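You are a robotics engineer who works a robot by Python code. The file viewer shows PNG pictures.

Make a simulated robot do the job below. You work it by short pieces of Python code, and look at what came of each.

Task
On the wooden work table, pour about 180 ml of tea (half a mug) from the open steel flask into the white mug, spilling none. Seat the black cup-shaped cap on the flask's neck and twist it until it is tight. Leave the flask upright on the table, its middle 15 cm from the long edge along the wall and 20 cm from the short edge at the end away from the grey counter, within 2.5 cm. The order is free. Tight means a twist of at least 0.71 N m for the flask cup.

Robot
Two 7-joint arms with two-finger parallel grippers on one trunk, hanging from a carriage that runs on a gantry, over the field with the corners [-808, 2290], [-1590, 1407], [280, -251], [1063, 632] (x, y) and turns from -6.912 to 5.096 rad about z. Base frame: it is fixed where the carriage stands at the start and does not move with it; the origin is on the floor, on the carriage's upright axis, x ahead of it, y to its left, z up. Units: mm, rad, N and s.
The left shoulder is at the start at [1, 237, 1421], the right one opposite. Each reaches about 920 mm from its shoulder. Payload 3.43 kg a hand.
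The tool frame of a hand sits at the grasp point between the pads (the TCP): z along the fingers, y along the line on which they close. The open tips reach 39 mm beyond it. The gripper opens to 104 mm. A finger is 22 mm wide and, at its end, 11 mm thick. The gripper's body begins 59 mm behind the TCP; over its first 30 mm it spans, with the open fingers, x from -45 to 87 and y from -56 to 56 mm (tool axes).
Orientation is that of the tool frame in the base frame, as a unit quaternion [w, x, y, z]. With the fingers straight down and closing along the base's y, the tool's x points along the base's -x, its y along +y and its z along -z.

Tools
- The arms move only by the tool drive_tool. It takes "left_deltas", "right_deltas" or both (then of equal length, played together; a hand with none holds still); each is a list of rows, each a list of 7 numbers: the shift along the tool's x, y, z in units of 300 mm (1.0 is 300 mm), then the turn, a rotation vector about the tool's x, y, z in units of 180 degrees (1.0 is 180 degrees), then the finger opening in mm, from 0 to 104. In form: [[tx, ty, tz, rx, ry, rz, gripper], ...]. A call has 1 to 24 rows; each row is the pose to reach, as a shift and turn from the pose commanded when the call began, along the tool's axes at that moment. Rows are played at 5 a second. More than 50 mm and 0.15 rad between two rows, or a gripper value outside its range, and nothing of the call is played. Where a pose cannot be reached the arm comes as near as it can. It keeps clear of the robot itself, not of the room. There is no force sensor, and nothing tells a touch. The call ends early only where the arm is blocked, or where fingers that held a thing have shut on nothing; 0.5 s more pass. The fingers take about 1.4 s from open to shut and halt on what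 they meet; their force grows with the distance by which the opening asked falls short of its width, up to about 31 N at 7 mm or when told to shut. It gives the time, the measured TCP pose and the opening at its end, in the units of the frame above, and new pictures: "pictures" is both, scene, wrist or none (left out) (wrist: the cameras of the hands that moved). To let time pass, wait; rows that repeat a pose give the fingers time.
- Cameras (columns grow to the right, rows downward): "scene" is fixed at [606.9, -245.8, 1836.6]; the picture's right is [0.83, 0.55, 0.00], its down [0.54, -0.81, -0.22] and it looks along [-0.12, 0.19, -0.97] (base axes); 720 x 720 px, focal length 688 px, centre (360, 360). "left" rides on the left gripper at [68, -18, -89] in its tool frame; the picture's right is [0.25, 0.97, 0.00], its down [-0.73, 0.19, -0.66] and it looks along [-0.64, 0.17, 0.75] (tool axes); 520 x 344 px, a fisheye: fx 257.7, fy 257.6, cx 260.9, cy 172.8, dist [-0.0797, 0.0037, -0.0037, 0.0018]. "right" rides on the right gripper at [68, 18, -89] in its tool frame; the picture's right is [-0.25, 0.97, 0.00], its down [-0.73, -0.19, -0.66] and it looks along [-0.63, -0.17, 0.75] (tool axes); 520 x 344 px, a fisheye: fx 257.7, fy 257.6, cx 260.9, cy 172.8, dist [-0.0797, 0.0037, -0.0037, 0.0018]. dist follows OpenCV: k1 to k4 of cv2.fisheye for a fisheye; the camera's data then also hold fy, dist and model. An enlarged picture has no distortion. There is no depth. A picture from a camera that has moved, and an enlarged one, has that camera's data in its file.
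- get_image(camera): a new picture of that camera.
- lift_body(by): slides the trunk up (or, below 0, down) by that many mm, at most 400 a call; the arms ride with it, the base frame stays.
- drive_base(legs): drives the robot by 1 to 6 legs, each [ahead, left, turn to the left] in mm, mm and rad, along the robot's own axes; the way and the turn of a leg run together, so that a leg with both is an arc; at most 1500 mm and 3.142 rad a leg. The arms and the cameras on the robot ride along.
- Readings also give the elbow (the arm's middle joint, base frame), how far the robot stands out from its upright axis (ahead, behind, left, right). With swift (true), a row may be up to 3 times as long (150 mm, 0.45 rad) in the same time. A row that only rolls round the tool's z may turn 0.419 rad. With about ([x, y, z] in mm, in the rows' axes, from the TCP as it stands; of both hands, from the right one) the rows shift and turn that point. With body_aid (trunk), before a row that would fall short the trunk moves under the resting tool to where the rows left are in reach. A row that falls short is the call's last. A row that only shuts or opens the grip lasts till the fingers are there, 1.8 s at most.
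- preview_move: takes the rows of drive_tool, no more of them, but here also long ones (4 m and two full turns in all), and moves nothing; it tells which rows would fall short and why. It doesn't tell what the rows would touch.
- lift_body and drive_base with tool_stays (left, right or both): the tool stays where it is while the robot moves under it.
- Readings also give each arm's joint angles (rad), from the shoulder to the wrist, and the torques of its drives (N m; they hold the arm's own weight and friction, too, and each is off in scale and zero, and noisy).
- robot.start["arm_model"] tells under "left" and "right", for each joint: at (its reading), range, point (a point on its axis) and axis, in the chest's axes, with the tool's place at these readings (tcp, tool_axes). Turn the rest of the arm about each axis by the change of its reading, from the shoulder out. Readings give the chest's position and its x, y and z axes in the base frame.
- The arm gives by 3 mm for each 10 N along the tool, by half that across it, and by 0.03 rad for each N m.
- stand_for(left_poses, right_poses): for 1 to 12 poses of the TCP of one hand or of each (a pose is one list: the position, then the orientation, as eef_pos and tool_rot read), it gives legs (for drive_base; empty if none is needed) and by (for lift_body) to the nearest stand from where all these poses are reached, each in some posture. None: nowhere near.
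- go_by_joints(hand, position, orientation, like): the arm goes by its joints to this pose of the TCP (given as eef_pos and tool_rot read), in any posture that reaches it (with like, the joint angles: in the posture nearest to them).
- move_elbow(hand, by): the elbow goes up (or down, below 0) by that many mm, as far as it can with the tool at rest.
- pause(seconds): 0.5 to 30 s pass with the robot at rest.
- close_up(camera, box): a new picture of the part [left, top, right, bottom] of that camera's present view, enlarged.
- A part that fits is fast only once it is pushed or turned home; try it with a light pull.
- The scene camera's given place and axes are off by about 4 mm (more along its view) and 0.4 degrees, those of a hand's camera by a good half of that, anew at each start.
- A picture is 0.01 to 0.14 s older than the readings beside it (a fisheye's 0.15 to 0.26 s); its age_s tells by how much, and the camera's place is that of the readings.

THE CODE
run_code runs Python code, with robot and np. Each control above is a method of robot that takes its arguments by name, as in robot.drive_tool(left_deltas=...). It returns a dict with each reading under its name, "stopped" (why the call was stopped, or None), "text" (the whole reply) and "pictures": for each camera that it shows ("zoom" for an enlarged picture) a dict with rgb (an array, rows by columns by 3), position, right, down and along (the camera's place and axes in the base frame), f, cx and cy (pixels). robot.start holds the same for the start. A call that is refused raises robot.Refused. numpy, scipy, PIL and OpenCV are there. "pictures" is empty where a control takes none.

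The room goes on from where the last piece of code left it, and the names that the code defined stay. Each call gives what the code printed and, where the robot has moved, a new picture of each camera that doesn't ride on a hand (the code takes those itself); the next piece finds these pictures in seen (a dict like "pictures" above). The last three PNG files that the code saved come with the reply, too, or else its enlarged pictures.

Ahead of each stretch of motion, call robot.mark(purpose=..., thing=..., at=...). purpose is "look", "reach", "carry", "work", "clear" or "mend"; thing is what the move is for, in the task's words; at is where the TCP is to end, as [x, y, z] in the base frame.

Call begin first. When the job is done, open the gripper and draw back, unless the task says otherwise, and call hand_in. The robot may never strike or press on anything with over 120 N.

Request:
begin()

```text
The code runs in /workdir/runs/start0.
time: 0.0
left_eef_pos: [470.8, 67.9, 1114.0]
left_tool_rot: [0.0, 0.0, 1.0, 0.0]
left_finger_gap: 103.8
left_joint angles: [-0.344, 0.01, 0.866, 1.185, 1.847, 2.861, 2.19]
left_joint torques: [0.54, 17.28, 17.97, 9.06, 0.08, 0.11, -0.03]
left_elbow: [143.2, 184.2, 1184.5]
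right_eef_pos: [410.2, -242.6, 1168.6]
right_tool_rot: [0.001, 0.0, 1.0, 0.0]
right_finger_gap: 103.8
right_joint angles: [0.021, -0.651, 1.66, 1.052, 1.847, 2.861, 1.827]
right_joint torques: [0.11, 10.14, 14.9, 9.29, 0.09, 0.0, 0.04]
right_elbow: [57.9, -237.1, 1237.7]
trunk travel left (down, up): [-434.0, 206.0]
robot x, y, heading: [-2.0, 3.2, 0.002]
stands out: [534.0, 172.0, 326.0, 310.0]
chest position: [0.7, 1.3, 1421.5]
chest axes: [[1.0, 0.0, 0.0], [0.0, 1.0, 0.0], [0.0, 0.0, 1.0]]
at 0 s; pictures: scene
```

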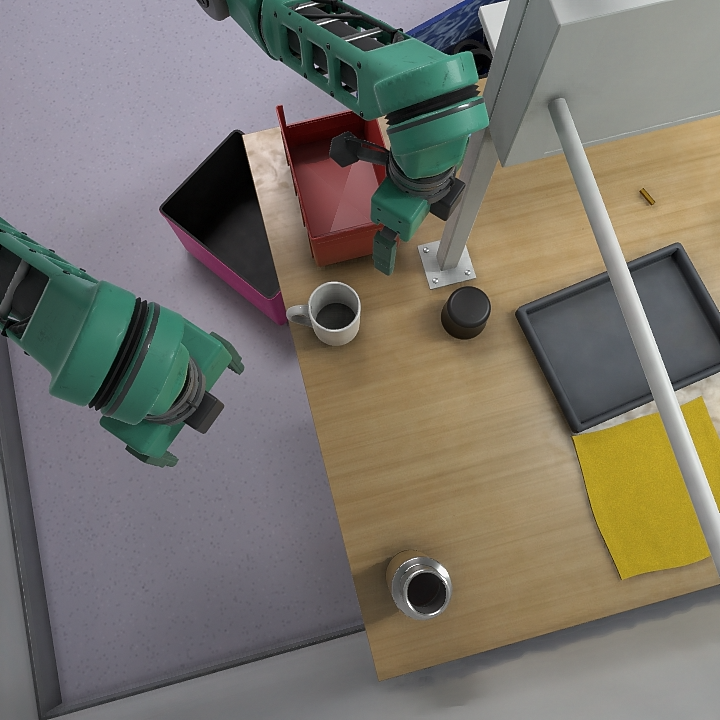

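```python
import json
from PIL import Image
s=robot.start
print(s.keys())
for k,v in s.items():
    if k not in('pictures','text'): print(k,v)
print({k:v for k,v in s['pictures']['scene'].items() if k!='rgb'})
def save(p,n): Image.fromarray(p['rgb']).save(n)
for c in ['left','right']:
    r=robot.get_image(camera=c); print(r['pictures'].keys()); p=r['pictures'][c]; print({k:v for k,v in p.items() if k!='rgb'}); save(p,c+'.png')
```

```text
dict_keys(['stopped', 'text', 'time', 'left_eef_pos', 'left_tool_rot', 'left_finger_gap', 'left_joint angles', 'left_joint torques', 'left_elbow', 'right_eef_pos', 'right_tool_rot', 'right_finger_gap', 'right_joint angles', 'right_joint torques', 'right_elbow', 'trunk travel left (down, up)', 'robot x, y, heading', 'stands out', 'chest position', 'chest axes', 'pictures', 'arm_model'])
stopped None
time 0.0
left_eef_pos [470.8, 67.9, 1114.0]
left_tool_rot [0.0, 0.0, 1.0, 0.0]
left_finger_gap 103.8
left_joint angles [-0.344, 0.01, 0.866, 1.185, 1.847, 2.861, 2.19]
left_joint torques [0.54, 17.28, 17.97, 9.06, 0.08, 0.11, -0.03]
left_elbow [143.2, 184.2, 1184.5]
right_eef_pos [410.2, -242.6, 1168.6]
right_tool_rot [0.001, 0.0, 1.0, 0.0]
right_finger_gap 103.8
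right_joint angles [0.021, -0.651, 1.66, 1.052, 1.847, 2.861, 1.827]
right_joint torques [0.11, 10.14, 14.9, 9.29, 0.09, 0.0, 0.04]
right_elbow [57.9, -237.1, 1237.7]
trunk travel left (down, up) [-434.0, 206.0]
robot x, y, heading [-2.0, 3.2, 0.002]
stands out [534.0, 172.0, 326.0, 310.0]
chest position [0.7, 1.3, 1421.5]
chest axes [[1.0, 0.0, 0.0], [0.0, 1.0, 0.0], [0.0, 0.0, 1.0]]
arm_model {'left': {'at': [-0.34331, 0.00977, 0.86499, 1.1856, 1.84691, 2.8599, 2.19021], 'range': [[-1.8675, 1.8675], [-1.15192, 2.16421], [-0.45379, 1.65806], [0.03491, 2.56563], [-2.86234, 2.86234], [-2.86234, 2.86234], [-3.00197, 3.00197]], 'point': [[0.0, 235.9, 102.8], [0.0, 235.9, 0.0], [1.5, 235.4, -161.7], [141.0, 185.5, -236.6], [257.8, 143.8, -213.0], [470.6, 67.7, -92.6], [470.6, 67.7, -162.6]], 'axis': [[0.0, 0.0, 1.0], [-0.3366, -0.9417, 0.0], [-0.3366, -0.9417, 0.0], [-0.3366, -0.9417, 0.0], [-0.8311, 0.2971, -0.4701], [-0.705, 0.5027, 0.5002], [0.0, -0.0001, 1.0]], 'slides': [False, False, False, False, False, False, False], 'tcp': [470.6, 67.7, -307.1], 'tool_axes': [[-1.0, 0.0001, 0.0], [0.0001, 1.0, 0.0001], [0.0, 0.0001, -1.0]]}, 'right': {'at': [0.02025, -0.65153, 1.65998, 1.05278, 1.84708, 2.86007, 1.82684], 'range': [[-1.8675, 1.8675], [-1.15192, 2.16421], [-0.45379, 1.65806], [0.03491, 2.56563], [-2.86234, 2.86234], [-2.86234, 2.86234], [-3.00197, 3.00197]], 'point': [[0.0, -235.9, 102.8], [0.0, -235.9, 0.0], [-98.0, -233.9, -128.6], [58.7, -237.1, -183.0], [182.7, -239.6, -159.3], [408.5, -244.2, -38.7], [408.6, -244.2, -108.7]], 'axis': [[0.0, 0.0, -1.0], [-0.0203, -0.9998, 0.0], [-0.0203, -0.9998, 0.0], [-0.0203, -0.9998, 0.0], [0.8819, -0.0179, 0.471], [0.8383, 0.2192, -0.4993], [0.0011, 0.0001, -1.0]], 'slides': [False, False, False, False, False, False, False],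 'tcp': [408.8, -244.2, -253.2], 'tool_axes': [[-1.0, 0.0001, -0.001], [0.0001, 1.0, 0.0001], [0.0011, 0.0001, -1.0]]}}
{'position': array([ 606.9, -245.8, 1836.6]), 'right': array([0.8343, 0.5513, 0.    ]), 'down': array([ 0.5373, -0.8132, -0.2237]), 'along': array([-0.1233,  0.1866, -0.9747]), 'f': 688.0, 'cx': 360.0, 'cy': 360.0, 'age_s': 0.092}
dict_keys(['left'])
{'position': array([ 404.3,   51.7, 1202.2]), 'right': array([-2.538e-01,  9.672e-01, -1.000e-04]), 'down': array([0.7288, 0.1912, 0.6575]), 'along': array([ 0.6359,  0.1668, -0.7535]), 'f': 257.7, 'cx': 260.9, 'cy': 172.8, 'fy': 257.6, 'dist': array([-0.0797,  0.0037, -0.0037,  0.0018]), 'model': 'fisheye', 'age_s': 0.227}
dict_keys(['right'])
{'position': array([ 341.3, -227.7, 1257.2]), 'right': array([2.545e-01, 9.671e-01, 4.000e-04]), 'down': array([ 0.7278, -0.1918,  0.6584]), 'along': array([ 0.6367, -0.1673, -0.7527]), 'f': 257.7, 'cx': 260.9, 'cy': 172.8, 'fy': 257.6, 'dist': array([-0.0797,  0.0037, -0.0037,  0.0018]), 'model': 'fisheye', 'age_s': 0.222}
at 0 s; pictures: left.png, right.png
```

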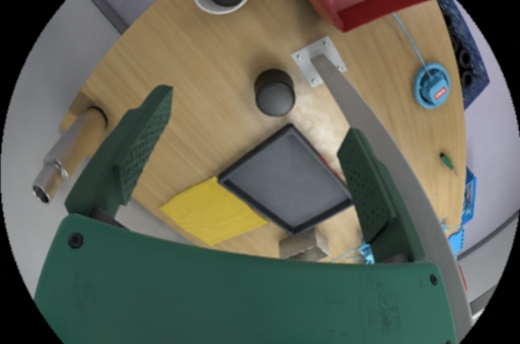

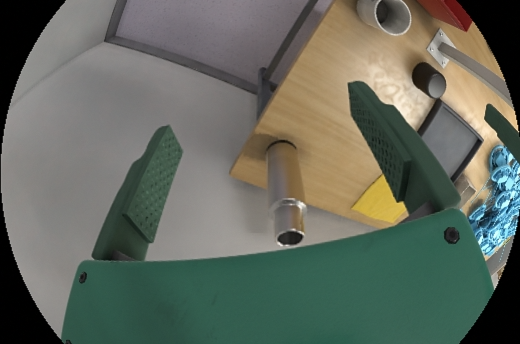

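```python
Z={}
def zoom(cam,box,name):
    r=robot.close_up(camera=cam,box=box); p=r['pictures']['zoom']; Z[name]=p; save(p,name+'.png'); 
    return p
for n,b in dict(s_flask=[360,525,480,645],s_mug=[270,255,390,375],s_cap=[405,250,525,370]).items():
    p=zoom('scene',b,n); print({k:v for k,v in p.items() if k!='rgb'},p['rgb'].shape)
```

```text
{'position': array([ 606.9, -245.8, 1836.6]), 'right': array([0.8343, 0.5513, 0.    ]), 'down': array([ 0.5373, -0.8132, -0.2237]), 'along': array([-0.1233,  0.1866, -0.9747]), 'f': 4128.3, 'cx': 0.0, 'cy': -990.0, 'age_s': 0.092} (720, 720, 3)
{'position': array([ 606.9, -245.8, 1836.6]), 'right': array([0.8343, 0.5513, 0.    ]), 'down': array([ 0.5373, -0.8132, -0.2237]), 'along': array([-0.1233,  0.1866, -0.9747]), 'f': 4128.3, 'cx': 540.0, 'cy': 630.0, 'age_s': 0.092} (720, 720, 3)
{'position': array([ 606.9, -245.8, 1836.6]), 'right': array([0.8343, 0.5513, 0.    ]), 'down': array([ 0.5373, -0.8132, -0.2237]), 'along': array([-0.1233,  0.1866, -0.9747]), 'f': 4128.3, 'cx': -270.0, 'cy': 660.0, 'age_s': 0.092} (720, 720, 3)
at 0 s; pictures: s_flask.png, s_mug.png, s_cap.png
```

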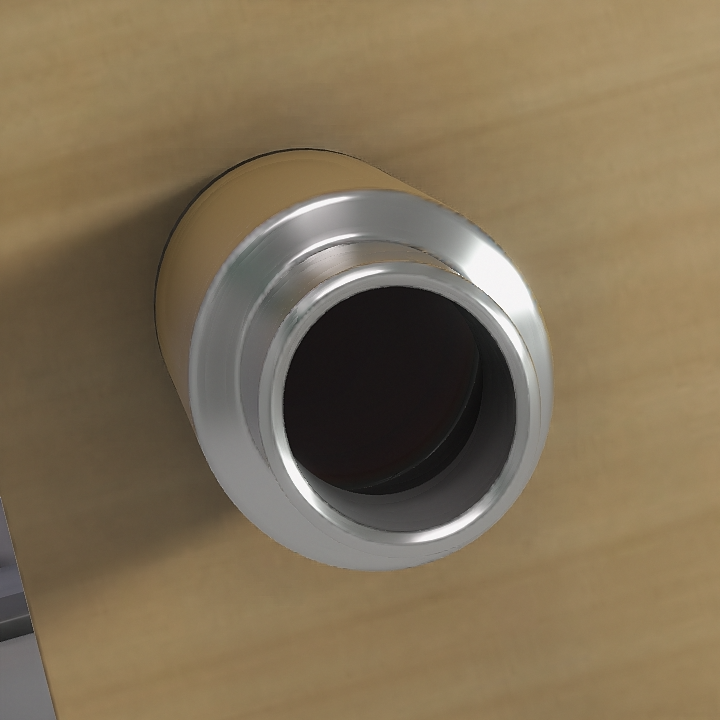

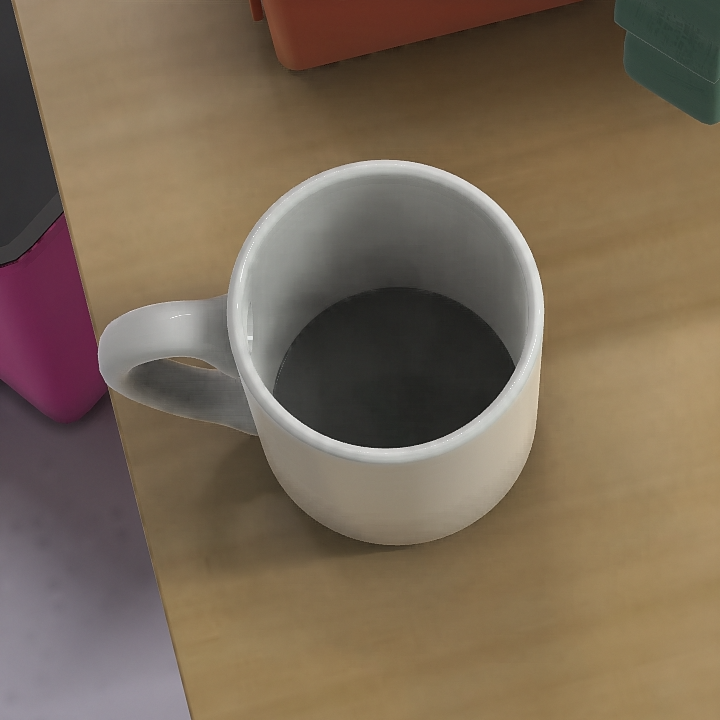

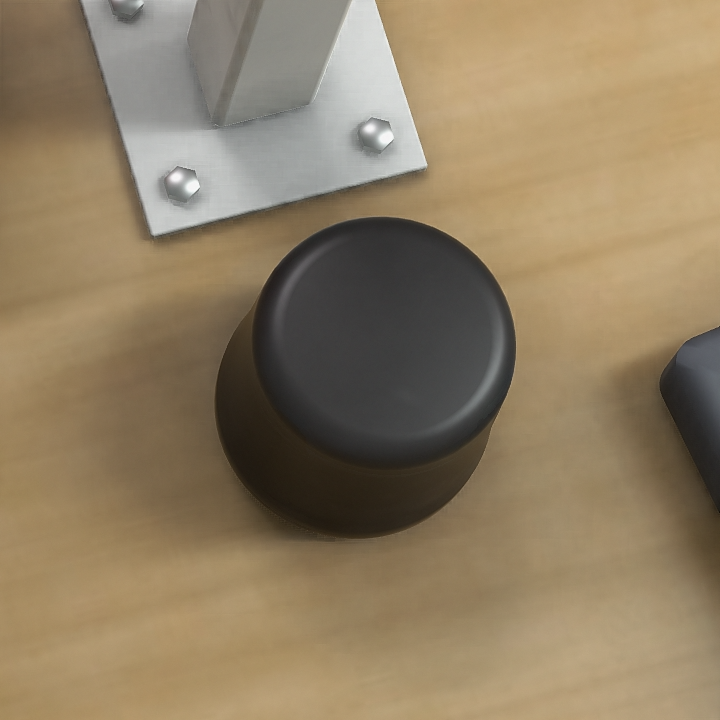

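```python
for cam,n,b in [('right','r_flask',[220,125,350,255]),('right','r_mug',[345,0,465,120]),('left','l_cap',[235,20,355,140])]:
    p=zoom(cam,b,n); print({k:v for k,v in p.items() if k!='rgb'},p['rgb'].shape)
```

```text
{'position': array([ 341.3, -227.7, 1257.2]), 'right': array([2.545e-01, 9.671e-01, 4.000e-04]), 'down': array([ 0.7278, -0.1918,  0.6584]), 'along': array([ 0.6367, -0.1673, -0.7527]), 'f': 944.3, 'cx': 158.6, 'cy': 187.1, 'age_s': 0.222} (520, 520, 3)
{'position': array([ 341.3, -227.7, 1257.2]), 'right': array([2.545e-01, 9.671e-01, 4.000e-04]), 'down': array([ 0.7278, -0.1918,  0.6584]), 'along': array([ 0.6367, -0.1673, -0.7527]), 'f': 270.0, 'cx': -59.3, 'cy': 578.9, 'age_s': 0.222} (520, 520, 3)
{'position': array([ 404.3,   51.7, 1202.2]), 'right': array([-2.538e-01,  9.672e-01, -1.000e-04]), 'down': array([0.7288, 0.1912, 0.6575]), 'along': array([ 0.6359,  0.1668, -0.7535]), 'f': 827.7, 'cx': 116.3, 'cy': 626.6, 'age_s': 0.227} (520, 520, 3)
at 0 s; pictures: r_flask.png, r_mug.png, l_cap.png
```

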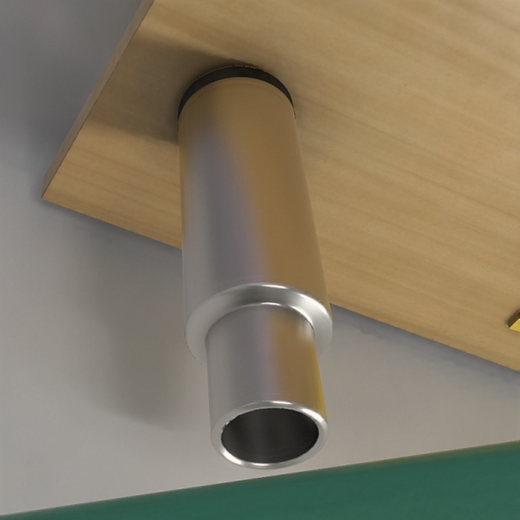

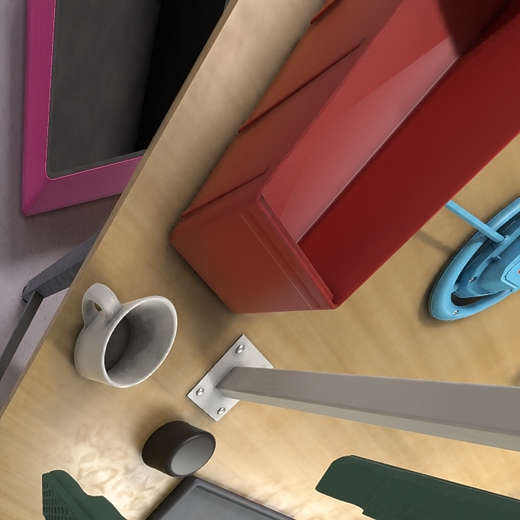

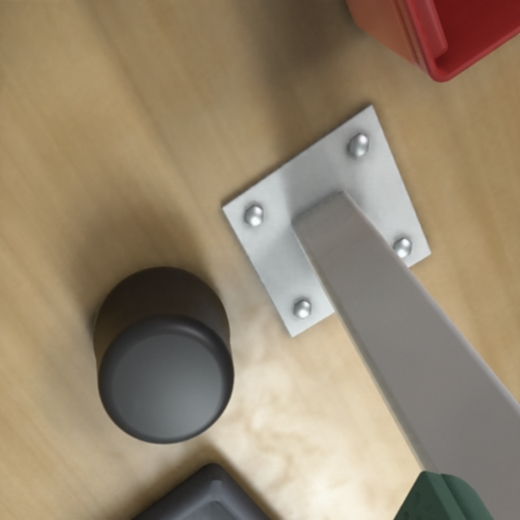

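```python
import cv2
def ray(p,u,v):
    if p.get('model')=='fisheye':
        K=np.array([[p['f'],0,p['cx']],[0,p['fy'],p['cy']],[0,0,1]])
        x,y=cv2.fisheye.undistortPoints(np.array([[[u,v]]],float),K,np.array(p['dist']))[0,0]
    else:
        x=(u-p['cx'])/p['f'];y=(v-p['cy'])/p['f']
    d=x*p['right']+y*p['down']+p['along']; return np.array(p['position']),d/np.linalg.norm(d)
def onz(p,u,v,z):
    o,d=ray(p,u,v); return o+d*(z-o[2])/d[2]
def proj(p,X):
    X=np.atleast_2d(X)-p['position']
    c=np.stack([X@p['right'],X@p['down'],X@p['along']],1)
    if p.get('model')=='fisheye':
        r=np.hypot(c[:,0],c[:,1]);th=np.arctan2(r,c[:,2]);k=p['dist']
        td=th*(1+k[0]*th**2+k[1]*th**4+k[2]*th**6+k[3]*th**8)
        return np.stack([p['cx']+p['f']*td*c[:,0]/r,p['cy']+p['fy']*td*c[:,1]/r],1)
    return np.stack([p['cx']+p['f']*c[:,0]/c[:,2],p['cy']+p['f']*c[:,1]/c[:,2]],1)
def tri(*obs):
    A=np.zeros((3,3));b=np.zeros(3);R=[]
    for p,u,v in obs:
        o,d=ray(p,u,v);M=np.eye(3)-np.outer(d,d);A+=M;b+=M@o;R.append((M,o))
    X=np.linalg.solve(A,b);return X.round(1),[round(float(np.linalg.norm(M@(X-o))),1) for M,o in R]
S=robot.start['pictures']['scene']
print(tri((Z['s_cap'],152,236),(Z['l_cap'],222,207),(Z['r_mug'],187,396)))
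print(tri((Z['s_cap'],427,167),(Z['l_cap'],293,336),(Z['r_mug'],217,422)))
print(tri((Z['s_cap'],182,184),(Z['l_cap'],254,215),(Z['r_mug'],200,391)))
print('corner',tri((S,380,680),(Z['r_flask'],43,199)))
print('flask top',tri((Z['s_flask'],400,408),(Z['r_flask'],270,435)))
print('cap top',tri((Z['s_cap'],385,338),(Z['l_cap'],166,382),(Z['r_mug'],193,454)))
print('mug top',tri((Z['s_mug'],386,310),(Z['r_mug'],140,342)))
for cam,n,b in [('left','l_far',[380,160,520,330]),('right','r_far',[400,110,520,290]),('left','l_left',[0,0,200,220])]:
    p=zoom(cam,b,n)
```

```text
(array([500.9, 130.2, 748.7]), [2.7, 2.3, 0.6])
(array([553.6, 189.8, 749.2]), [3.1, 2.7, 0.4])
(array([499.6, 147.4, 749. ]), [2.5, 2.4, 1.2])
corner (array([ 758.4, -422.7,  752.1]), [0.4, 0.4])
flask top (array([ 717.7, -273.5, 1002.8]), [0.4, 0.4])
cap top (array([570.9, 119.9, 809.3]), [3.4, 1.9, 2.6])
mug top (array([401.1,  -5.4, 839.6]), [2.4, 2.4])
at 0 s; pictures: l_far.png, r_far.png, l_left.png
```

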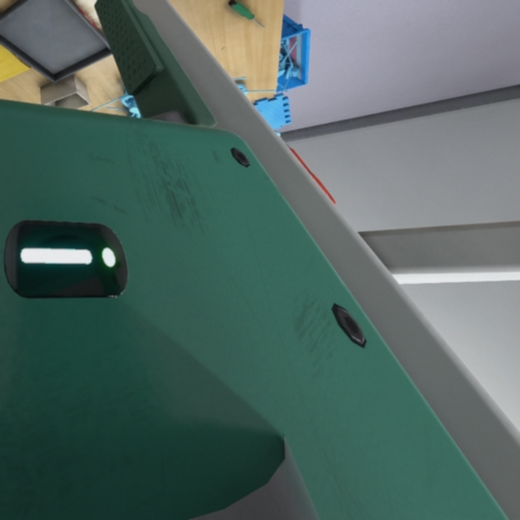

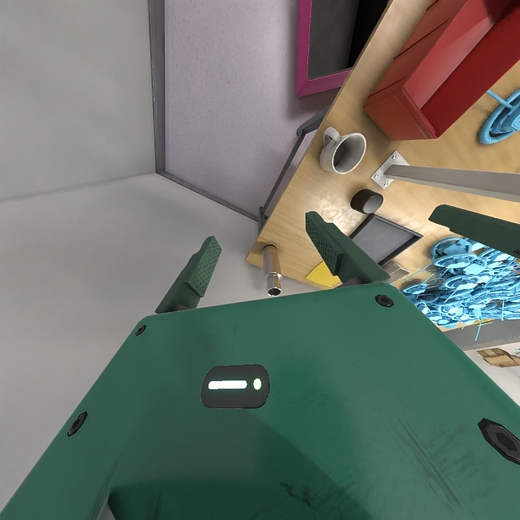

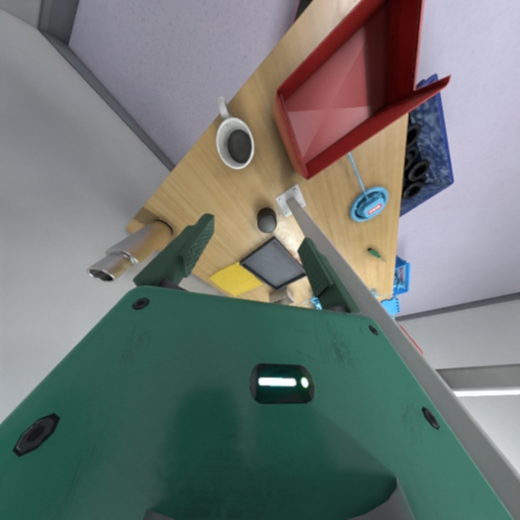

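```python
zt=748
A=onz(S,380,680,zt);B=onz(S,243,134,zt);C=onz(S,719,585,zt);D=onz(S,719,115,zt)
print(A,B,C,D, np.linalg.norm(A-B))
print((B-A)/np.linalg.norm(B-A),(C-A)/np.linalg.norm(C-A))
for cam,n,b in [('right','r_far',[440,190,515,285]),('scene','s_top',[360,0,720,360]),('scene','s_corner',[320,560,480,720])]:
    p=zoom(cam,b,n);print(p['f'],p['cx'],p['cy'])
```

```text
[ 759.13786835 -423.01041961  748.        ] [ 73.38948212 189.02013237 748.        ] [1113.62019765  -29.37515909  748.        ] [753.70815704 683.2444553  748.        ] 919.1475647401134
[-0.74606996  0.66586757  0.        ] [0.66918435 0.74309643 0.        ]
252.6 -21.8 -21.8
1376.1 0.0 720.0
3096.2 180.0 -900.0
at 0 s; pictures: r_far.png, s_top.png, s_corner.png
```

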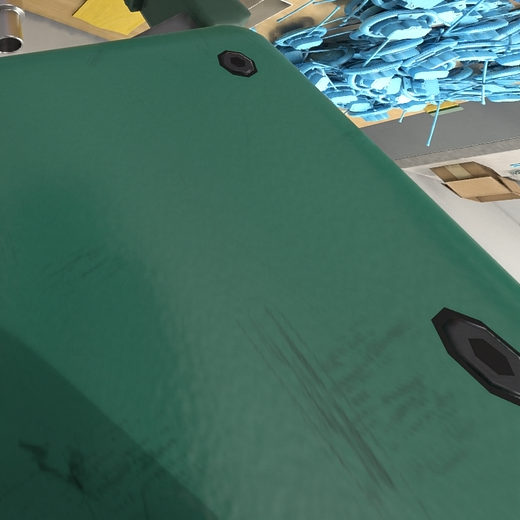

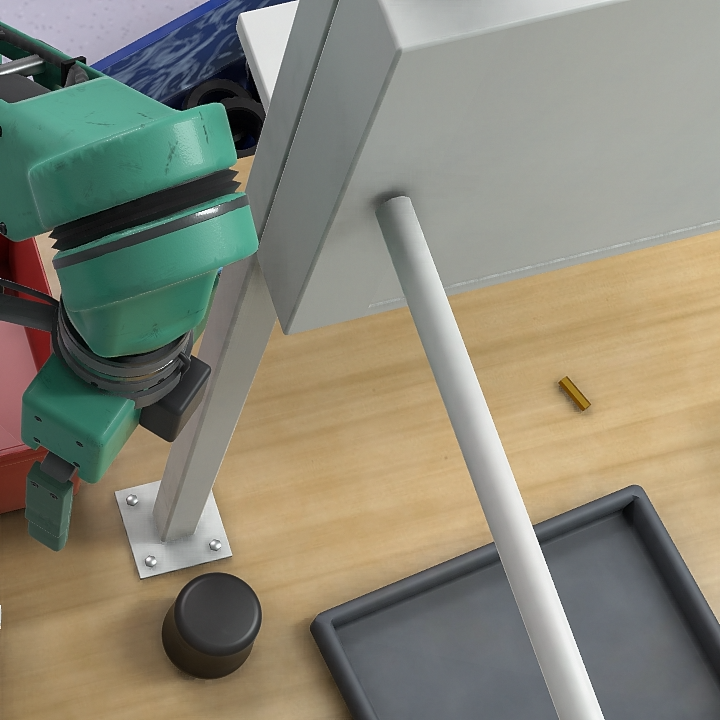

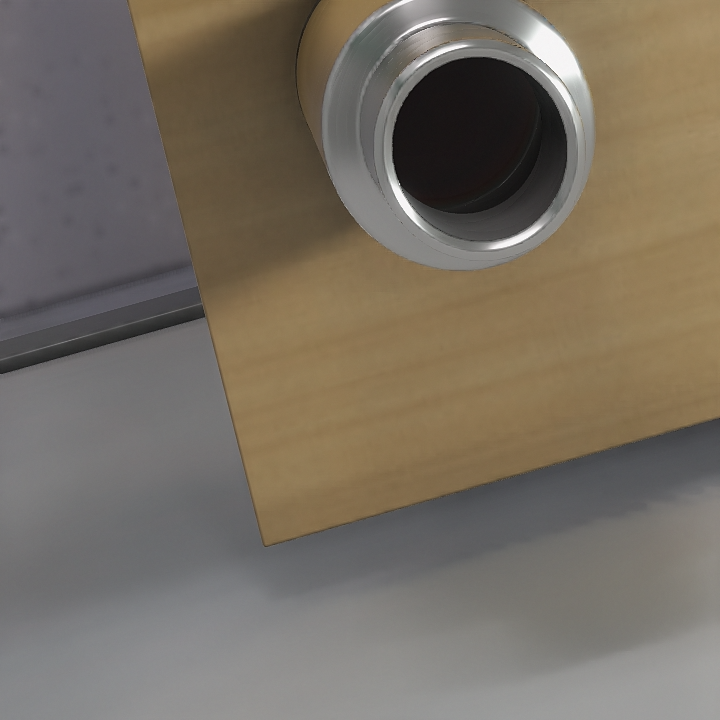

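```python
for uv in [(188,50),(213,124),(222,126),(312,105),(152,236),(427,167)]:
    print(uv,onz(Z['s_cap'],*uv,751).round(1))
for cam,n,b in [('scene','s_panel',[440,0,620,180]),('scene','s_rod2',[600,440,720,560]),('scene','s_rhand',[20,250,260,490])]:
    p=zoom(cam,b,n);print(p['f'],p['cx'],p['cy'])
```

```text
(188, 50) [479.9 178.4 751. ]
(213, 124) [497.3 163.7 751. ]
(222, 126) [499.7 164.5 751. ]
(312, 105) [517.4 183.6 751. ]
(152, 236) [500.6 126.6 751. ]
(427, 167) [553.5 185.7 751. ]
2752.2 -320.0 1440.0
4128.3 -1440.0 -480.0
2064.1 1020.0 330.0
at 0 s; pictures: s_panel.png, s_rod2.png, s_rhand.png
```

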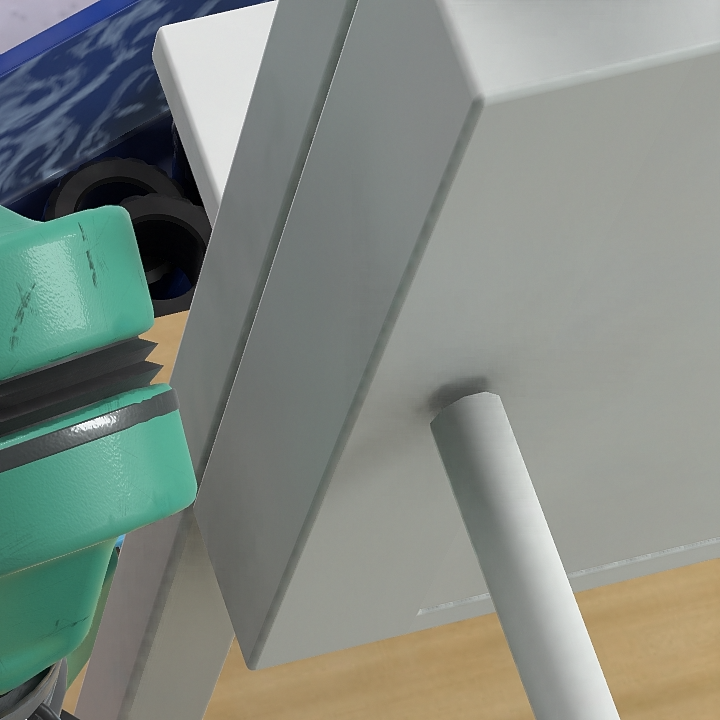

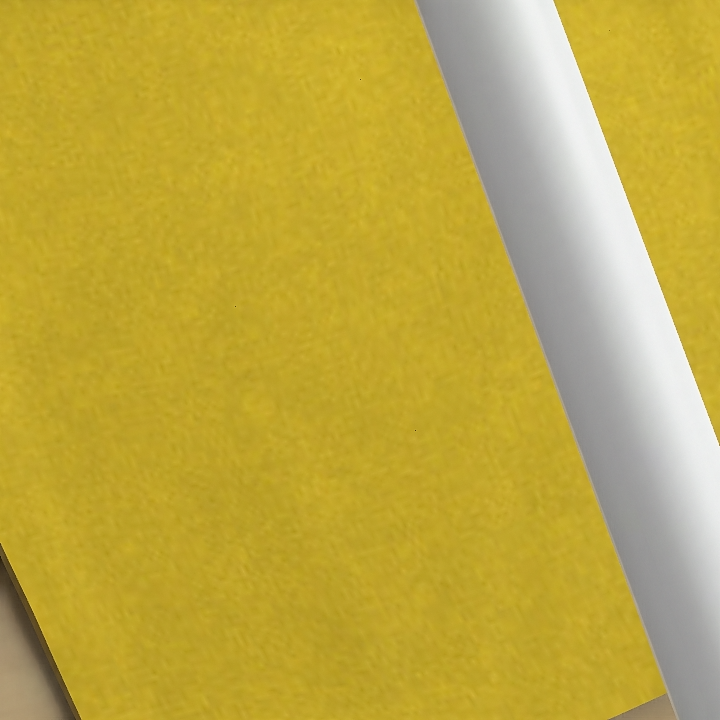

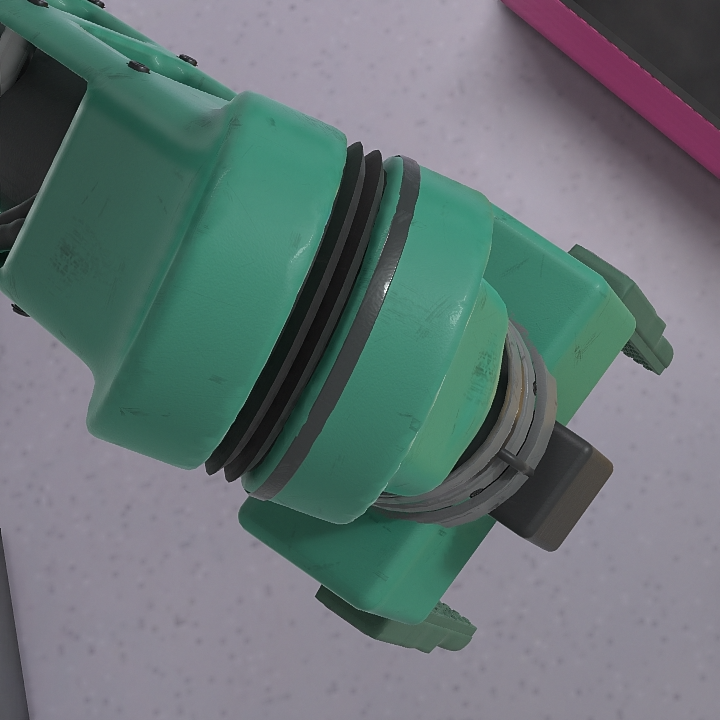

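```python
A=onz(Z['s_corner'],267,546,748); print(A)
U=np.array([0.6675,0.7446,0]);W=np.array([-0.7446,0.6675,0])
def tb(X): X=np.array(X,float); return np.array([(X-A)@U,(X-A)@W,X[2]])
def bt(u,w,z): return np.array([*(A+u*U+w*W)[:2],z])
def onpl(p,u,v,P0,n):
    o,d=ray(p,u,v); return o+d*((P0-o)@n)/(d@n)
P=Z['s_panel']
for uv in [(197,505),(252,668),(480,100),(358,0)]:
    print(uv,tb(onpl(P,*uv,bt(262,0,0),U)).round(), tb(onpl(P,*uv,bt(0,585,0),W)).round())
for w in (545,535,525):
    X=onpl(P,465,408,bt(0,w,0),W);print('rod',tb(X).round(), tb(onz(Z['s_rod2'],485,0,X[2])).round(), tb(onpl(Z['s_rod2'],485,0,X,U)).round())
from scipy.optimize import least_squares
def circ(c,r,n=200):
    t=np.linspace(0,2*np.pi,n);return np.array(c)+r*np.stack([np.cos(t),np.sin(t),0*t],1)
def fitc(p,pts,z):
    Q=np.array([onz(p,*q,z)[:2] for q in pts])
    s=least_squares(lambda x:np.linalg.norm(Q-x[:2],axis=1)-x[2],[*Q.mean(0),30]);return s.x.round(1),np.abs(s.fun).max().round(2)
F=Z['s_flask'];RF=Z['r_flask']
s_in=[(283,405),(398,286),(517,408),(402,532),(315,322),(484,322)]
r_in=[(220,440),(270,408),(320,433),(268,463)]
for z in (995,1000,1005): print('lip in',z,fitc(F,s_in,z),fitc(RF,r_in,z))
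s_b=[(154,310),(165,250),(200,194),(250,159),(305,148),(360,158)]
r_b=[(178,112),(195,80),(235,65),(275,77),(294,105)]
for z in (745,750,755): print('base',z,fitc(F,s_b,z),fitc(RF,r_b,z))
s_sh=[(189,380),(240,245),(360,189),(553,390),(375,570),(240,512)]
r_sh=[(186,330),(210,298),(257,283),(305,294),(333,325)]
for z in (935,940,945,950): print('shoulder',z,fitc(F,s_sh,z),fitc(RF,r_sh,z))
s_n=[(241,370),(270,285),(365,238),(420,250),(255,440)]
r_n=[(206,340),(225,315),(260,304),(295,311),(315,335)]
for z in (945,950,955,960): print('neck',z,fitc(F,s_n,z),fitc(RF,r_n,z))
```

```text
[ 759.29466668 -425.04520695  748.        ]
(197, 505) [ 262.  583. 1194.] [ 264.  585. 1190.]
(252, 668) [ 262.  535. 1194.] [ 300.  585. 1087.]
(480, 100) [ 262.  536. 1401.] [ 300.  585. 1330.]
(358, 0) [ 262.  585. 1371.] [ 262.  585. 1370.]
rod [ 298.  545. 1278.] [ 299.  227. 1278.] [ 298.  227. 1280.]
rod [ 290.  535. 1296.] [ 290.  227. 1296.] [ 290.  227. 1298.]
rod [ 281.  525. 1314.] [ 282.  227. 1314.] [ 281.  227. 1316.]
lip in 995 (array([ 718.7, -274. ,   22.8]), np.float64(0.24)) (array([ 730.3, -274.8,   23.4]), np.float64(0.58))
lip in 1000 (array([ 718. , -273.9,   22.6]), np.float64(0.24)) (array([ 722.9, -273.9,   22.9]), np.float64(0.57))
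lip in 1005 (array([ 717.4, -273.7,   22.5]), np.float64(0.24)) (array([ 715.5, -273. ,   22.5]), np.float64(0.56))
base 745 (array([ 720.1, -275. ,   39.3]), np.float64(0.13)) (array([ 724.2, -274.6,   39.1]), np.float64(0.62))
base 750 (array([ 719.6, -274.9,   39.1]), np.float64(0.12)) (array([ 720.5, -274.2,   38.7]), np.float64(0.61))
base 755 (array([ 719.1, -274.7,   39. ]), np.float64(0.12)) (array([ 716.8, -273.7,   38.3]), np.float64(0.61))
shoulder 935 (array([ 718.4, -274.5,   37.9]), np.float64(0.25)) (array([ 726.2, -274.7,   38.5]), np.float64(0.95))
shoulder 940 (array([ 717.8, -274.3,   37.7]), np.float64(0.25)) (array([ 720.2, -273.9,   37.9]), np.float64(0.93))
shoulder 945 (array([ 717.1, -274.2,   37.5]), np.float64(0.25)) (array([ 714.3, -273.2,   37.3]), np.float64(0.92))
shoulder 950 (array([ 716.5, -274. ,   37.3]), np.float64(0.25)) (array([ 708.3, -272.5,   36.7]), np.float64(0.9))
neck 945 (array([ 716.9, -273.7,   27. ]), np.float64(0.27)) (array([ 719.8, -273.3,   27.8]), np.float64(0.32))
neck 950 (array([ 716.3, -273.5,   26.9]), np.float64(0.27)) (array([ 713.7, -272.5,   27.4]), np.float64(0.32))
neck 955 (array([ 715.6, -273.4,   26.7]), np.float64(0.27)) (array([ 707.7, -271.8,   26.9]), np.float64(0.31))
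neck 960 (array([ 715. , -273.2,   26.6]), np.float64(0.27)) (array([ 701.6, -271.1,   26.5]), np.float64(0.31))
at 0 s; pictures: none, as the robot has not moved
```

```python
acc=0
for i in range(4):
    p=zoom('scene',[402,568,452,618],'s_in'); acc=acc+p['rgb'].astype(float)
print(p['f'],p['cx'],p['cy'])
Image.fromarray(np.clip(acc/4*4,0,255).astype('uint8')).save('s_in.png')
p=zoom('left',[185,0,255,40],'l_mug');print(p['f'],p['cx'],p['cy'],p['rgb'].shape)
p=zoom('right',[360,0,415,45],'r_mug2');print(p['f'],p['cx'],p['cy'],p['rgb'].shape)
```

```text
9907.9 -604.8 -2995.2
1432.5 556.7 1310.7 (520, 520, 3)
1028.9 -478.8 1128.6 (520, 520, 3)
at 0 s; pictures: s_in.png, l_mug.png, r_mug2.png
```

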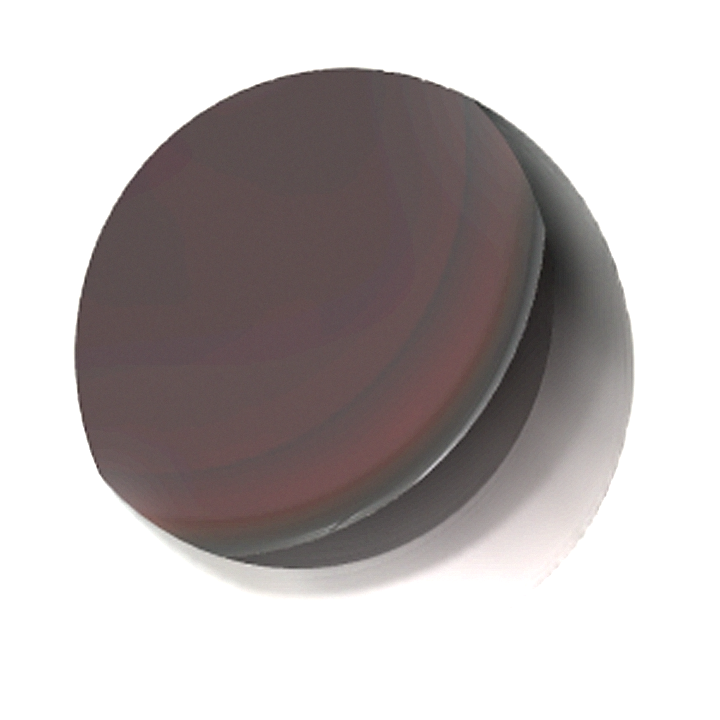

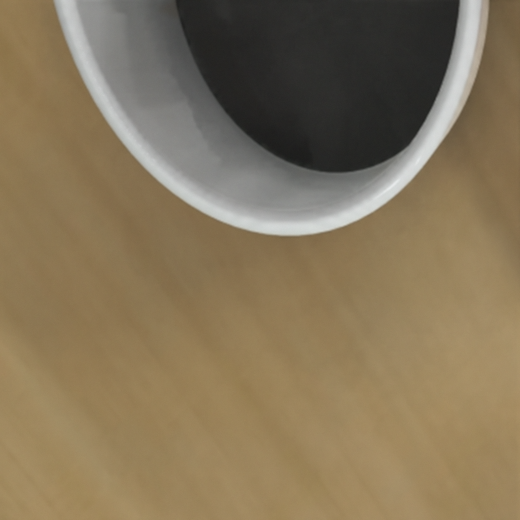

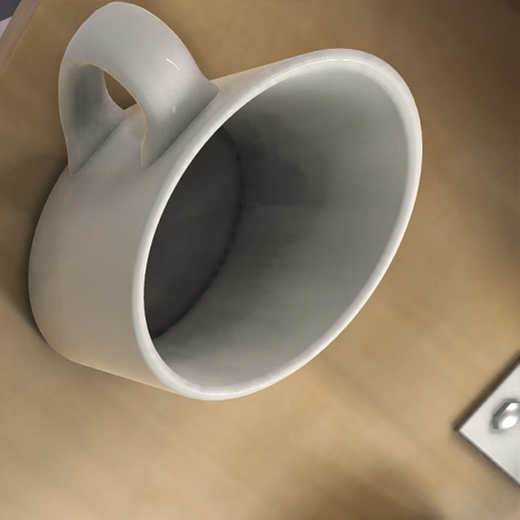

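```python
I=Z['s_in']
lip=[(75,355),(350,67),(633,375),(150,152),(555,155)]
print('lip',fitc(I,lip,1003))
tea=[(226,558),(335,532),(412,487),(470,430),(515,355),(545,245)]
for z in (840,860,880,900,920): print('tea',z,fitc(I,tea,z))
nb=[(103,480),(200,548),(310,569),(440,527),(520,435),(553,310),(540,220),(477,102)]
for z in (940,945,950,955): print('neck bottom',z,fitc(I,nb,z))
bot=[(150,478),(260,455),(350,400),(430,305),(468,200),(470,120)]
for z in (755,765,775): print('bottom?',z,fitc(I,bot,z))
M=Z['s_mug']
m_o=[(227,312),(385,159),(544,312),(388,462),(273,205),(498,205)]
l_o=[(54,0),(90,95),(150,176),(220,222),(290,236),(360,218),(440,143),(481,0)]
r_o=[(332,48),(422,150),(385,275),(300,367),(215,400),(133,300),(165,185),(240,93)]
for z in (835,840,845): print('mug rim',z,fitc(M,m_o,z),fitc(Z['l_mug'],l_o,z),fitc(Z['r_mug2'],r_o,z))
m_b=[(274,385),(310,320),(395,287),(470,310),(514,362)]
l_b=[(175,0),(200,80),(260,146),(335,172),(400,152)]
for z in (750,755,760,765): print('mug floor',z,fitc(M,m_b,z),fitc(Z['l_mug'],l_b,z))
m_i=[(241,312),(385,172),(530,312),(388,448)]
print('mug in',fitc(M,m_i,840))
Cp=Z['s_cap'];LC=Z['l_cap']
c_t=[(252,342),(384,217),(516,345),(385,468),(291,253),(477,253)]
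lc_t=[(98,375),(165,443),(234,378),(165,317),(118,424),(214,424)]
for z in (800,805,810): print('cap top',z,fitc(Cp,c_t,z),fitc(LC,lc_t,z))
c_b=[(215,405),(235,335),(250,492),(355,538),(450,500),(488,435)]
lc_b=[(93,340),(112,290),(163,266),(210,286),(230,335)]
for z in (745,750,755): print('cap bot',z,fitc(Cp,c_b,z),fitc(LC,lc_b,z))
```

```text
lip (array([ 717.4, -273.7,   22.4]), np.float64(0.18))
tea 840 (array([ 718.7, -274.6,   33.3]), np.float64(0.04))
tea 860 (array([ 716.4, -274. ,   32.7]), np.float64(0.04))
tea 880 (array([ 714.2, -273.4,   32. ]), np.float64(0.04))
tea 900 (array([ 712. , -272.8,   31.3]), np.float64(0.04))
tea 920 (array([ 709.7, -272.3,   30.6]), np.float64(0.04))
neck bottom 940 (array([ 718.5, -274.3,   22.5]), np.float64(0.2))
neck bottom 945 (array([ 717.9, -274.2,   22.4]), np.float64(0.2))
neck bottom 950 (array([ 717.3, -274. ,   22.3]), np.float64(0.2))
neck bottom 955 (array([ 716.7, -273.9,   22.2]), np.float64(0.2))
bottom? 755 (array([ 719.3, -275. ,   34.8]), np.float64(0.2))
bottom? 765 (array([ 718.2, -274.8,   34.5]), np.float64(0.2))
bottom? 775 (array([ 717.2, -274.5,   34.2]), np.float64(0.2))
mug rim 835 (array([401.5,  -6.2,  40.1]), np.float64(0.23)) (array([405.2,  -4.8,  40.7]), np.float64(0.3)) (array([403. ,  -2.6,  40.6]), np.float64(0.54))
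mug rim 840 (array([402.6,  -7.4,  39.9]), np.float64(0.23)) (array([405.2,  -4. ,  40.2]), np.float64(0.3)) (array([402.3,  -5.2,  40.1]), np.float64(0.54))
mug rim 845 (array([403.6,  -8.5,  39.7]), np.float64(0.22)) (array([405.1,  -3.3,  39.6]), np.float64(0.29)) (array([401.5,  -7.9,  39.6]), np.float64(0.53))
mug floor 750 (array([402.3,  -7.2,  34.4]), np.float64(0.22)) (array([405.2,  -4.9,  34.4]), np.float64(0.49))
mug floor 755 (array([403.2,  -8.3,  34.2]), np.float64(0.22)) (array([405.2,  -4.2,  34. ]), np.float64(0.49))
mug floor 760 (array([404.2,  -9.4,  34.1]), np.float64(0.21)) (array([405.2,  -3.6,  33.6]), np.float64(0.48))
mug floor 765 (array([405.1, -10.5,  33.9]), np.float64(0.21)) (array([405.2,  -3. ,  33.2]), np.float64(0.48))
mug in (array([402.5,  -7.2,  36.4]), np.float64(0.04))
cap top 800 (array([571.9, 118.9,  34.5]), np.float64(0.46)) (array([576.8, 123.5,  34.5]), np.float64(0.86))
cap top 805 (array([572. , 117.1,  34.4]), np.float64(0.46)) (array([574.6, 122.6,  34. ]), np.float64(0.85))
cap top 810 (array([572.2, 115.3,  34.2]), np.float64(0.46)) (array([572.5, 121.7,  33.6]), np.float64(0.84))
cap bot 745 (array([572. , 117.5,  37.7]), np.float64(0.34)) (array([575.4, 122.7,  38.4]), np.float64(0.42))
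cap bot 750 (array([572.2, 115.9,  37.5]), np.float64(0.34)) (array([573.5, 121.9,  38. ]), np.float64(0.42))
cap bot 755 (array([572.3, 114.2,  37.4]), np.float64(0.34)) (array([571.6, 121.2,  37.5]), np.float64(0.42))
at 0 s; pictures: none, as the robot has not moved
```

```python
from scipy.spatial.transform import Rotation as Ro, Slerp
print('wall',tb(onz(S,62,703,0)),tb(onz(Z['s_corner'],0,343,0)),tb(onz(S,8,340,0)))
AM=robot.start['arm_model']
def fk(h,q):
    m=AM[h];R=np.eye(3);t=np.zeros(3);pts=[]
    for i in range(7):
        a=np.array(m['axis'][i]);a/=np.linalg.norm(a);p=np.array(m['point'][i]);pts.append(R@p+t)
        Ri=Ro.from_rotvec(a*(q[i]-m['at'][i])).as_matrix()
        t=R@(p-Ri@p)+t;R=R@Ri
    return R@np.array(m['tcp'])+t,R@np.array(m['tool_axes']).T,np.array(pts)
def Rz(a): return Ro.from_rotvec([0,0,a]).as_matrix()
def ik(h,P,R,q0,chest,hd=0):
    Pc=Rz(-hd)@(P-chest);Rc=Rz(-hd)@R;rg=np.array(AM[h]['range']);q0=np.clip(q0,rg[:,0]+1e-3,rg[:,1]-1e-3)
    def f(q):
        p,r,_=fk(h,q);return np.r_[(p-Pc),200*Ro.from_matrix(Rc.T@r).as_rotvec(),0.5*(q-q0)]
    s=least_squares(f,q0,bounds=(rg[:,0],rg[:,1]));return s.x,np.linalg.norm(s.fun[:6]),fk(h,s.x)[2]@Rz(hd).T+chest
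d=np.radians
def side(psi,p):
    z=np.array([np.cos(psi)*np.cos(p),np.sin(psi)*np.cos(p),-np.sin(p)]);y=np.array([-np.sin(psi),np.cos(psi),0]);return np.stack([np.cross(y,z),y,z],1)
def down(az):
    x=np.array([np.cos(az),np.sin(az),0]);z=np.array([0,0,-1.]);return np.stack([x,np.cross(z,x),z],1)
# flask volume against tilt
g=np.mgrid[-35:35:0.5,-35:35:1.,0:246:1.].reshape(3,-1).T+[.25,.5,.5]
rr=np.hypot(g[:,0],g[:,1]);g=g[rr<np.interp(g[:,2],[0,183,188,246],[34.6,34.6,22.4,22.4])]
def Vol(th):
    hgt=-(g[:,0]-22.4)*np.sin(th)+(g[:,2]-246)*np.cos(th);return (hgt<0).sum()*.5/1000
print([(t,round(Vol(d(t)))) for t in range(66,94,2)])
FL=np.array([718.8,-274.2,749]);MUG=np.array([403.3,-5.3,840]);CAP=np.array([573,119.5,749]);TG=bt(200,150,749);print(TG,tb(MUG),tb(CAP))
chest=np.array([275,-245,1421.])
for q0 in ([0,0,.5,.6,1.5,-1,1.5],[0,0,.5,.6,-1.5,1,-1.5]):
    print('--')
    R=side(d(45),d(10));q,e,pts=ik('right',FL+[0,0,120],R,q0,chest);print('grasp',q.round(2),e.round(1))
    for psi in (45,60):
        R0=side(d(psi),d(10));ax=np.array([np.cos(d(psi)),np.sin(d(psi)),0]);l=R0[:,1]
        qq=q
        for th in (0,45,88):
            R=Ro.from_rotvec(-ax*d(th)).as_matrix()@R0
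            qq,e,pts=ik('right',MUG-150*l+[0,0,35],R,qq,chest);print('pour',psi,th,qq.round(2),e.round(1))
    qq,e,pts=ik('right',TG+[0,0,120],side(d(45),d(10)),q,chest);print('place',qq.round(2),e.round(1))
ql=np.array(robot.start['left_joint angles'])
for P,az in [(CAP+[0,0,45],228),(TG+[0,0,310],222),(TG+[0,0,250],222)]:
    ql,e,pts=ik('left',P,down(d(az)),ql,chest);print(ql.round(2),e.round(1),[tb(x).round() for x in pts[1:6]])
p=zoom('scene',[310,110,490,290],'s_lhand')
```

```text
wall [-789.05840001  -10.39884115    0.        ] [-138.55437663  -21.26696239    0.        ] [-786.07913857  941.3033491     0.        ]
[(66, 680), (68, 662), (70, 640), (72, 613), (74, 580), (76, 536), (78, 479), (80, 413), (82, 343), (84, 273), (86, 205), (88, 140), (90, 82), (92, 37)]
[ 781.10466668 -176.00020695  749.        ] [ 74.91584109 545.25355444 840.        ] [281.11667109 502.19893444 749.        ]
--
grasp [-0.19 -0.29  0.19  1.23  2.09 -0.72 -1.91] 0.0
pour 45 0 [-0.94 -0.32 -0.23  1.72  2.86 -0.19 -2.74] 46.5
pour 45 45 [-1.3  -0.22 -0.24  1.57  0.97  0.81 -1.99] 0.0
pour 45 88 [-1.34 -0.15 -0.26  1.45  0.79  1.01 -2.66] 0.0
pour 60 0 [-0.96 -0.22 -0.17  1.55  2.86 -0.3  -2.74] 0.3
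pour 60 45 [-0.92 -0.21 -0.23  1.66  2.31 -0.19 -3.  ] 37.7
pour 60 88 [-1.1  -0.11 -0.26  1.43  0.27  0.65 -2.08] 0.0
place [-0.41  0.04  0.1   0.98  2.3  -0.52 -2.15] 0.0
--
grasp [-0.19 -0.58  1.24  0.2  -1.17  0.87  0.44] 0.0
pour 45 0 [-1.2  -0.86  1.56  0.03  0.4   0.87 -0.64] 0.0
pour 45 45 [-1.3  -0.76  1.46  0.03  0.58  1.04 -1.61] 0.0
pour 45 88 [-1.34 -0.62  1.29  0.03  0.52  1.24 -2.4 ] 0.0
pour 60 0 [-0.96 -0.76  1.35  0.26 -0.33  0.65 -0.04] 0.0
pour 60 45 [-1.06 -0.71  1.32  0.2   0.03  0.75 -1.15] 0.0
pour 60 88 [-1.1  -0.59  1.18  0.18  0.06  0.96 -2.01] 0.0
place [-0.41 -0.13  0.89  0.14 -0.87  0.69  0.36] 0.0
[ 0.42 -0.13 -0.22  1.79  2.62  1.74  3.  ] 5.2 [array([ -14.,  638., 1421.]), array([ -33.,  647., 1261.]), array([ -52.,  655., 1096.]), array([  53.,  609., 1043.]), array([ 285.,  506., 1009.])]
[-0.32  0.57 -0.23  1.67  1.96  2.74  3.  ] 2.7 [array([ -14.,  638., 1421.]), array([  22.,  558., 1285.]), array([  58.,  475., 1146.]), array([ 108.,  361., 1164.]), array([ 201.,  149., 1275.])]
[-0.31  0.57 -0.23  1.55  2.04  2.65  3.  ] 31.7 [array([ -14.,  638., 1421.]), array([  22.,  559., 1285.]), array([  59.,  478., 1144.]), array([ 111.,  363., 1147.]), array([ 210.,  141., 1228.])]
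at 0 s; pictures: s_lhand.png
```

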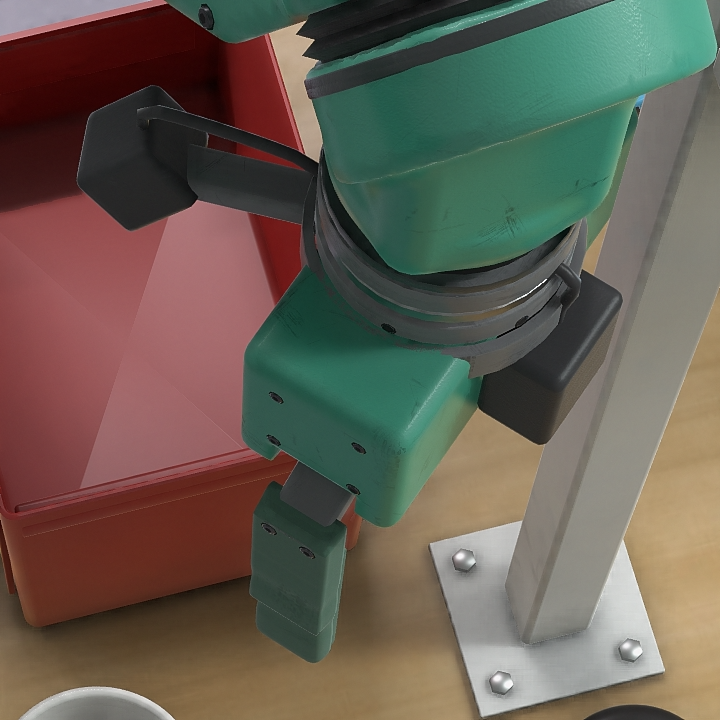

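```python
def quat(R): x,y,z,w=Ro.from_matrix(R).as_quat(); return [float(w),float(x),float(y),float(z)]
def mat(q): return Ro.from_quat([q[1],q[2],q[3],q[0]]).as_matrix()
RG=side(d(45),0);GZ=864.
PRE=np.array([FL[0],FL[1],935])-150*RG[:,2]
SH=np.array([275.,-245,0])
c0=np.array([0,0,1421.5])
q1,e,pts=ik('right',PRE-SH,RG,np.array([0,-.5,.8,.7,-1.1,.9,.4]),c0);print(PRE,PRE-SH,q1.round(2),e,pts.round())
qs=np.array(robot.start['right_joint angles'])
for s_ in np.linspace(0,1,11):
    p,R,pts=fk('right',qs+(q1-qs)*s_);print((p+c0).round(),R[:,2].round(2),R[:,0].round(2),tb(p+c0).round())
q=q1
for s_ in np.linspace(0,1,4):
    q,e,pts=ik('right',PRE+(np.array([*FL[:2],GZ])-PRE)*s_,RG,q,c0+SH);print(q.round(2),e.round(1),tb(pts[5]).round(),tb(pts[3]).round())
```

```text
[ 612.73398282 -380.26601718  935.        ] [ 337.73398282 -135.26601718  935.        ] [ 0.27 -0.98  0.94  1.05 -1.65  1.35  0.56] 0.0027328110266196743 [[   0. -236. 1524.]
 [   0. -236. 1422.]
 [-130. -200. 1332.]
 [-101. -208. 1169.]
 [ -22. -230. 1072.]
 [ 186. -287.  935.]
 [ 236. -237.  935.]]
[ 409. -244. 1168.] [ 0.  0. -1.] [-1.  0. -0.] [ -99.  382. 1168.]
[ 385. -344. 1139.] [-0.12 -0.42 -0.9 ] [-0.99 -0.01  0.14] [-190.  332. 1139.]
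[ 349. -424. 1150.] [-0.27 -0.74 -0.61] [-0.93  0.04  0.36] [-273.  306. 1150.]
[ 319. -469. 1191.] [-0.37 -0.91 -0.18] [-0.78  0.19  0.6 ] [-327.  298. 1191.]
[ 307. -473. 1242.] [-0.35 -0.89  0.28] [-0.52  0.44  0.73] [-338.  305. 1242.]
[ 317. -439. 1280.] [-0.21 -0.7   0.68] [-0.21  0.71  0.67] [-305.  320. 1280.]
[ 344. -376. 1285.] [ 0.04 -0.39  0.92] [0.08 0.92 0.38] [-241.  342. 1285.]
[ 374. -300. 1247.] [ 0.32 -0.02  0.95] [ 0.25  0.97 -0.06] [-164.  370. 1247.]
[ 391. -227. 1167.] [0.57 0.32 0.76] [ 0.26  0.81 -0.53] [ -99.  407. 1167.]
[ 381. -170. 1056.] [0.71 0.57 0.42] [ 0.14  0.46 -0.88] [ -63.  453. 1056.]
[ 338. -135.  935.] [0.71 0.71 0.  ] [-0. -0. -1.] [-66. 507. 935.]
[ 0.27 -0.98  0.94  1.05 -1.65  1.35  0.56] 0.0 [-279.  151.  935.] [-412.  417. 1169.]
[ 0.07 -0.82  0.88  0.92 -1.44  1.17  0.53] 0.0 [-229.  148.  911.] [-408.  379. 1152.]
[-0.08 -0.61  0.78  0.78 -1.26  1.06  0.46] 0.0 [-179.  145.  888.] [-385.  343. 1136.]
[-0.19 -0.36  0.64  0.62 -1.11  1.01  0.36] 0.0 [-129.  143.  864.] [-346.  309. 1126.]
at 0 s; pictures: none, as the robot has not moved
```

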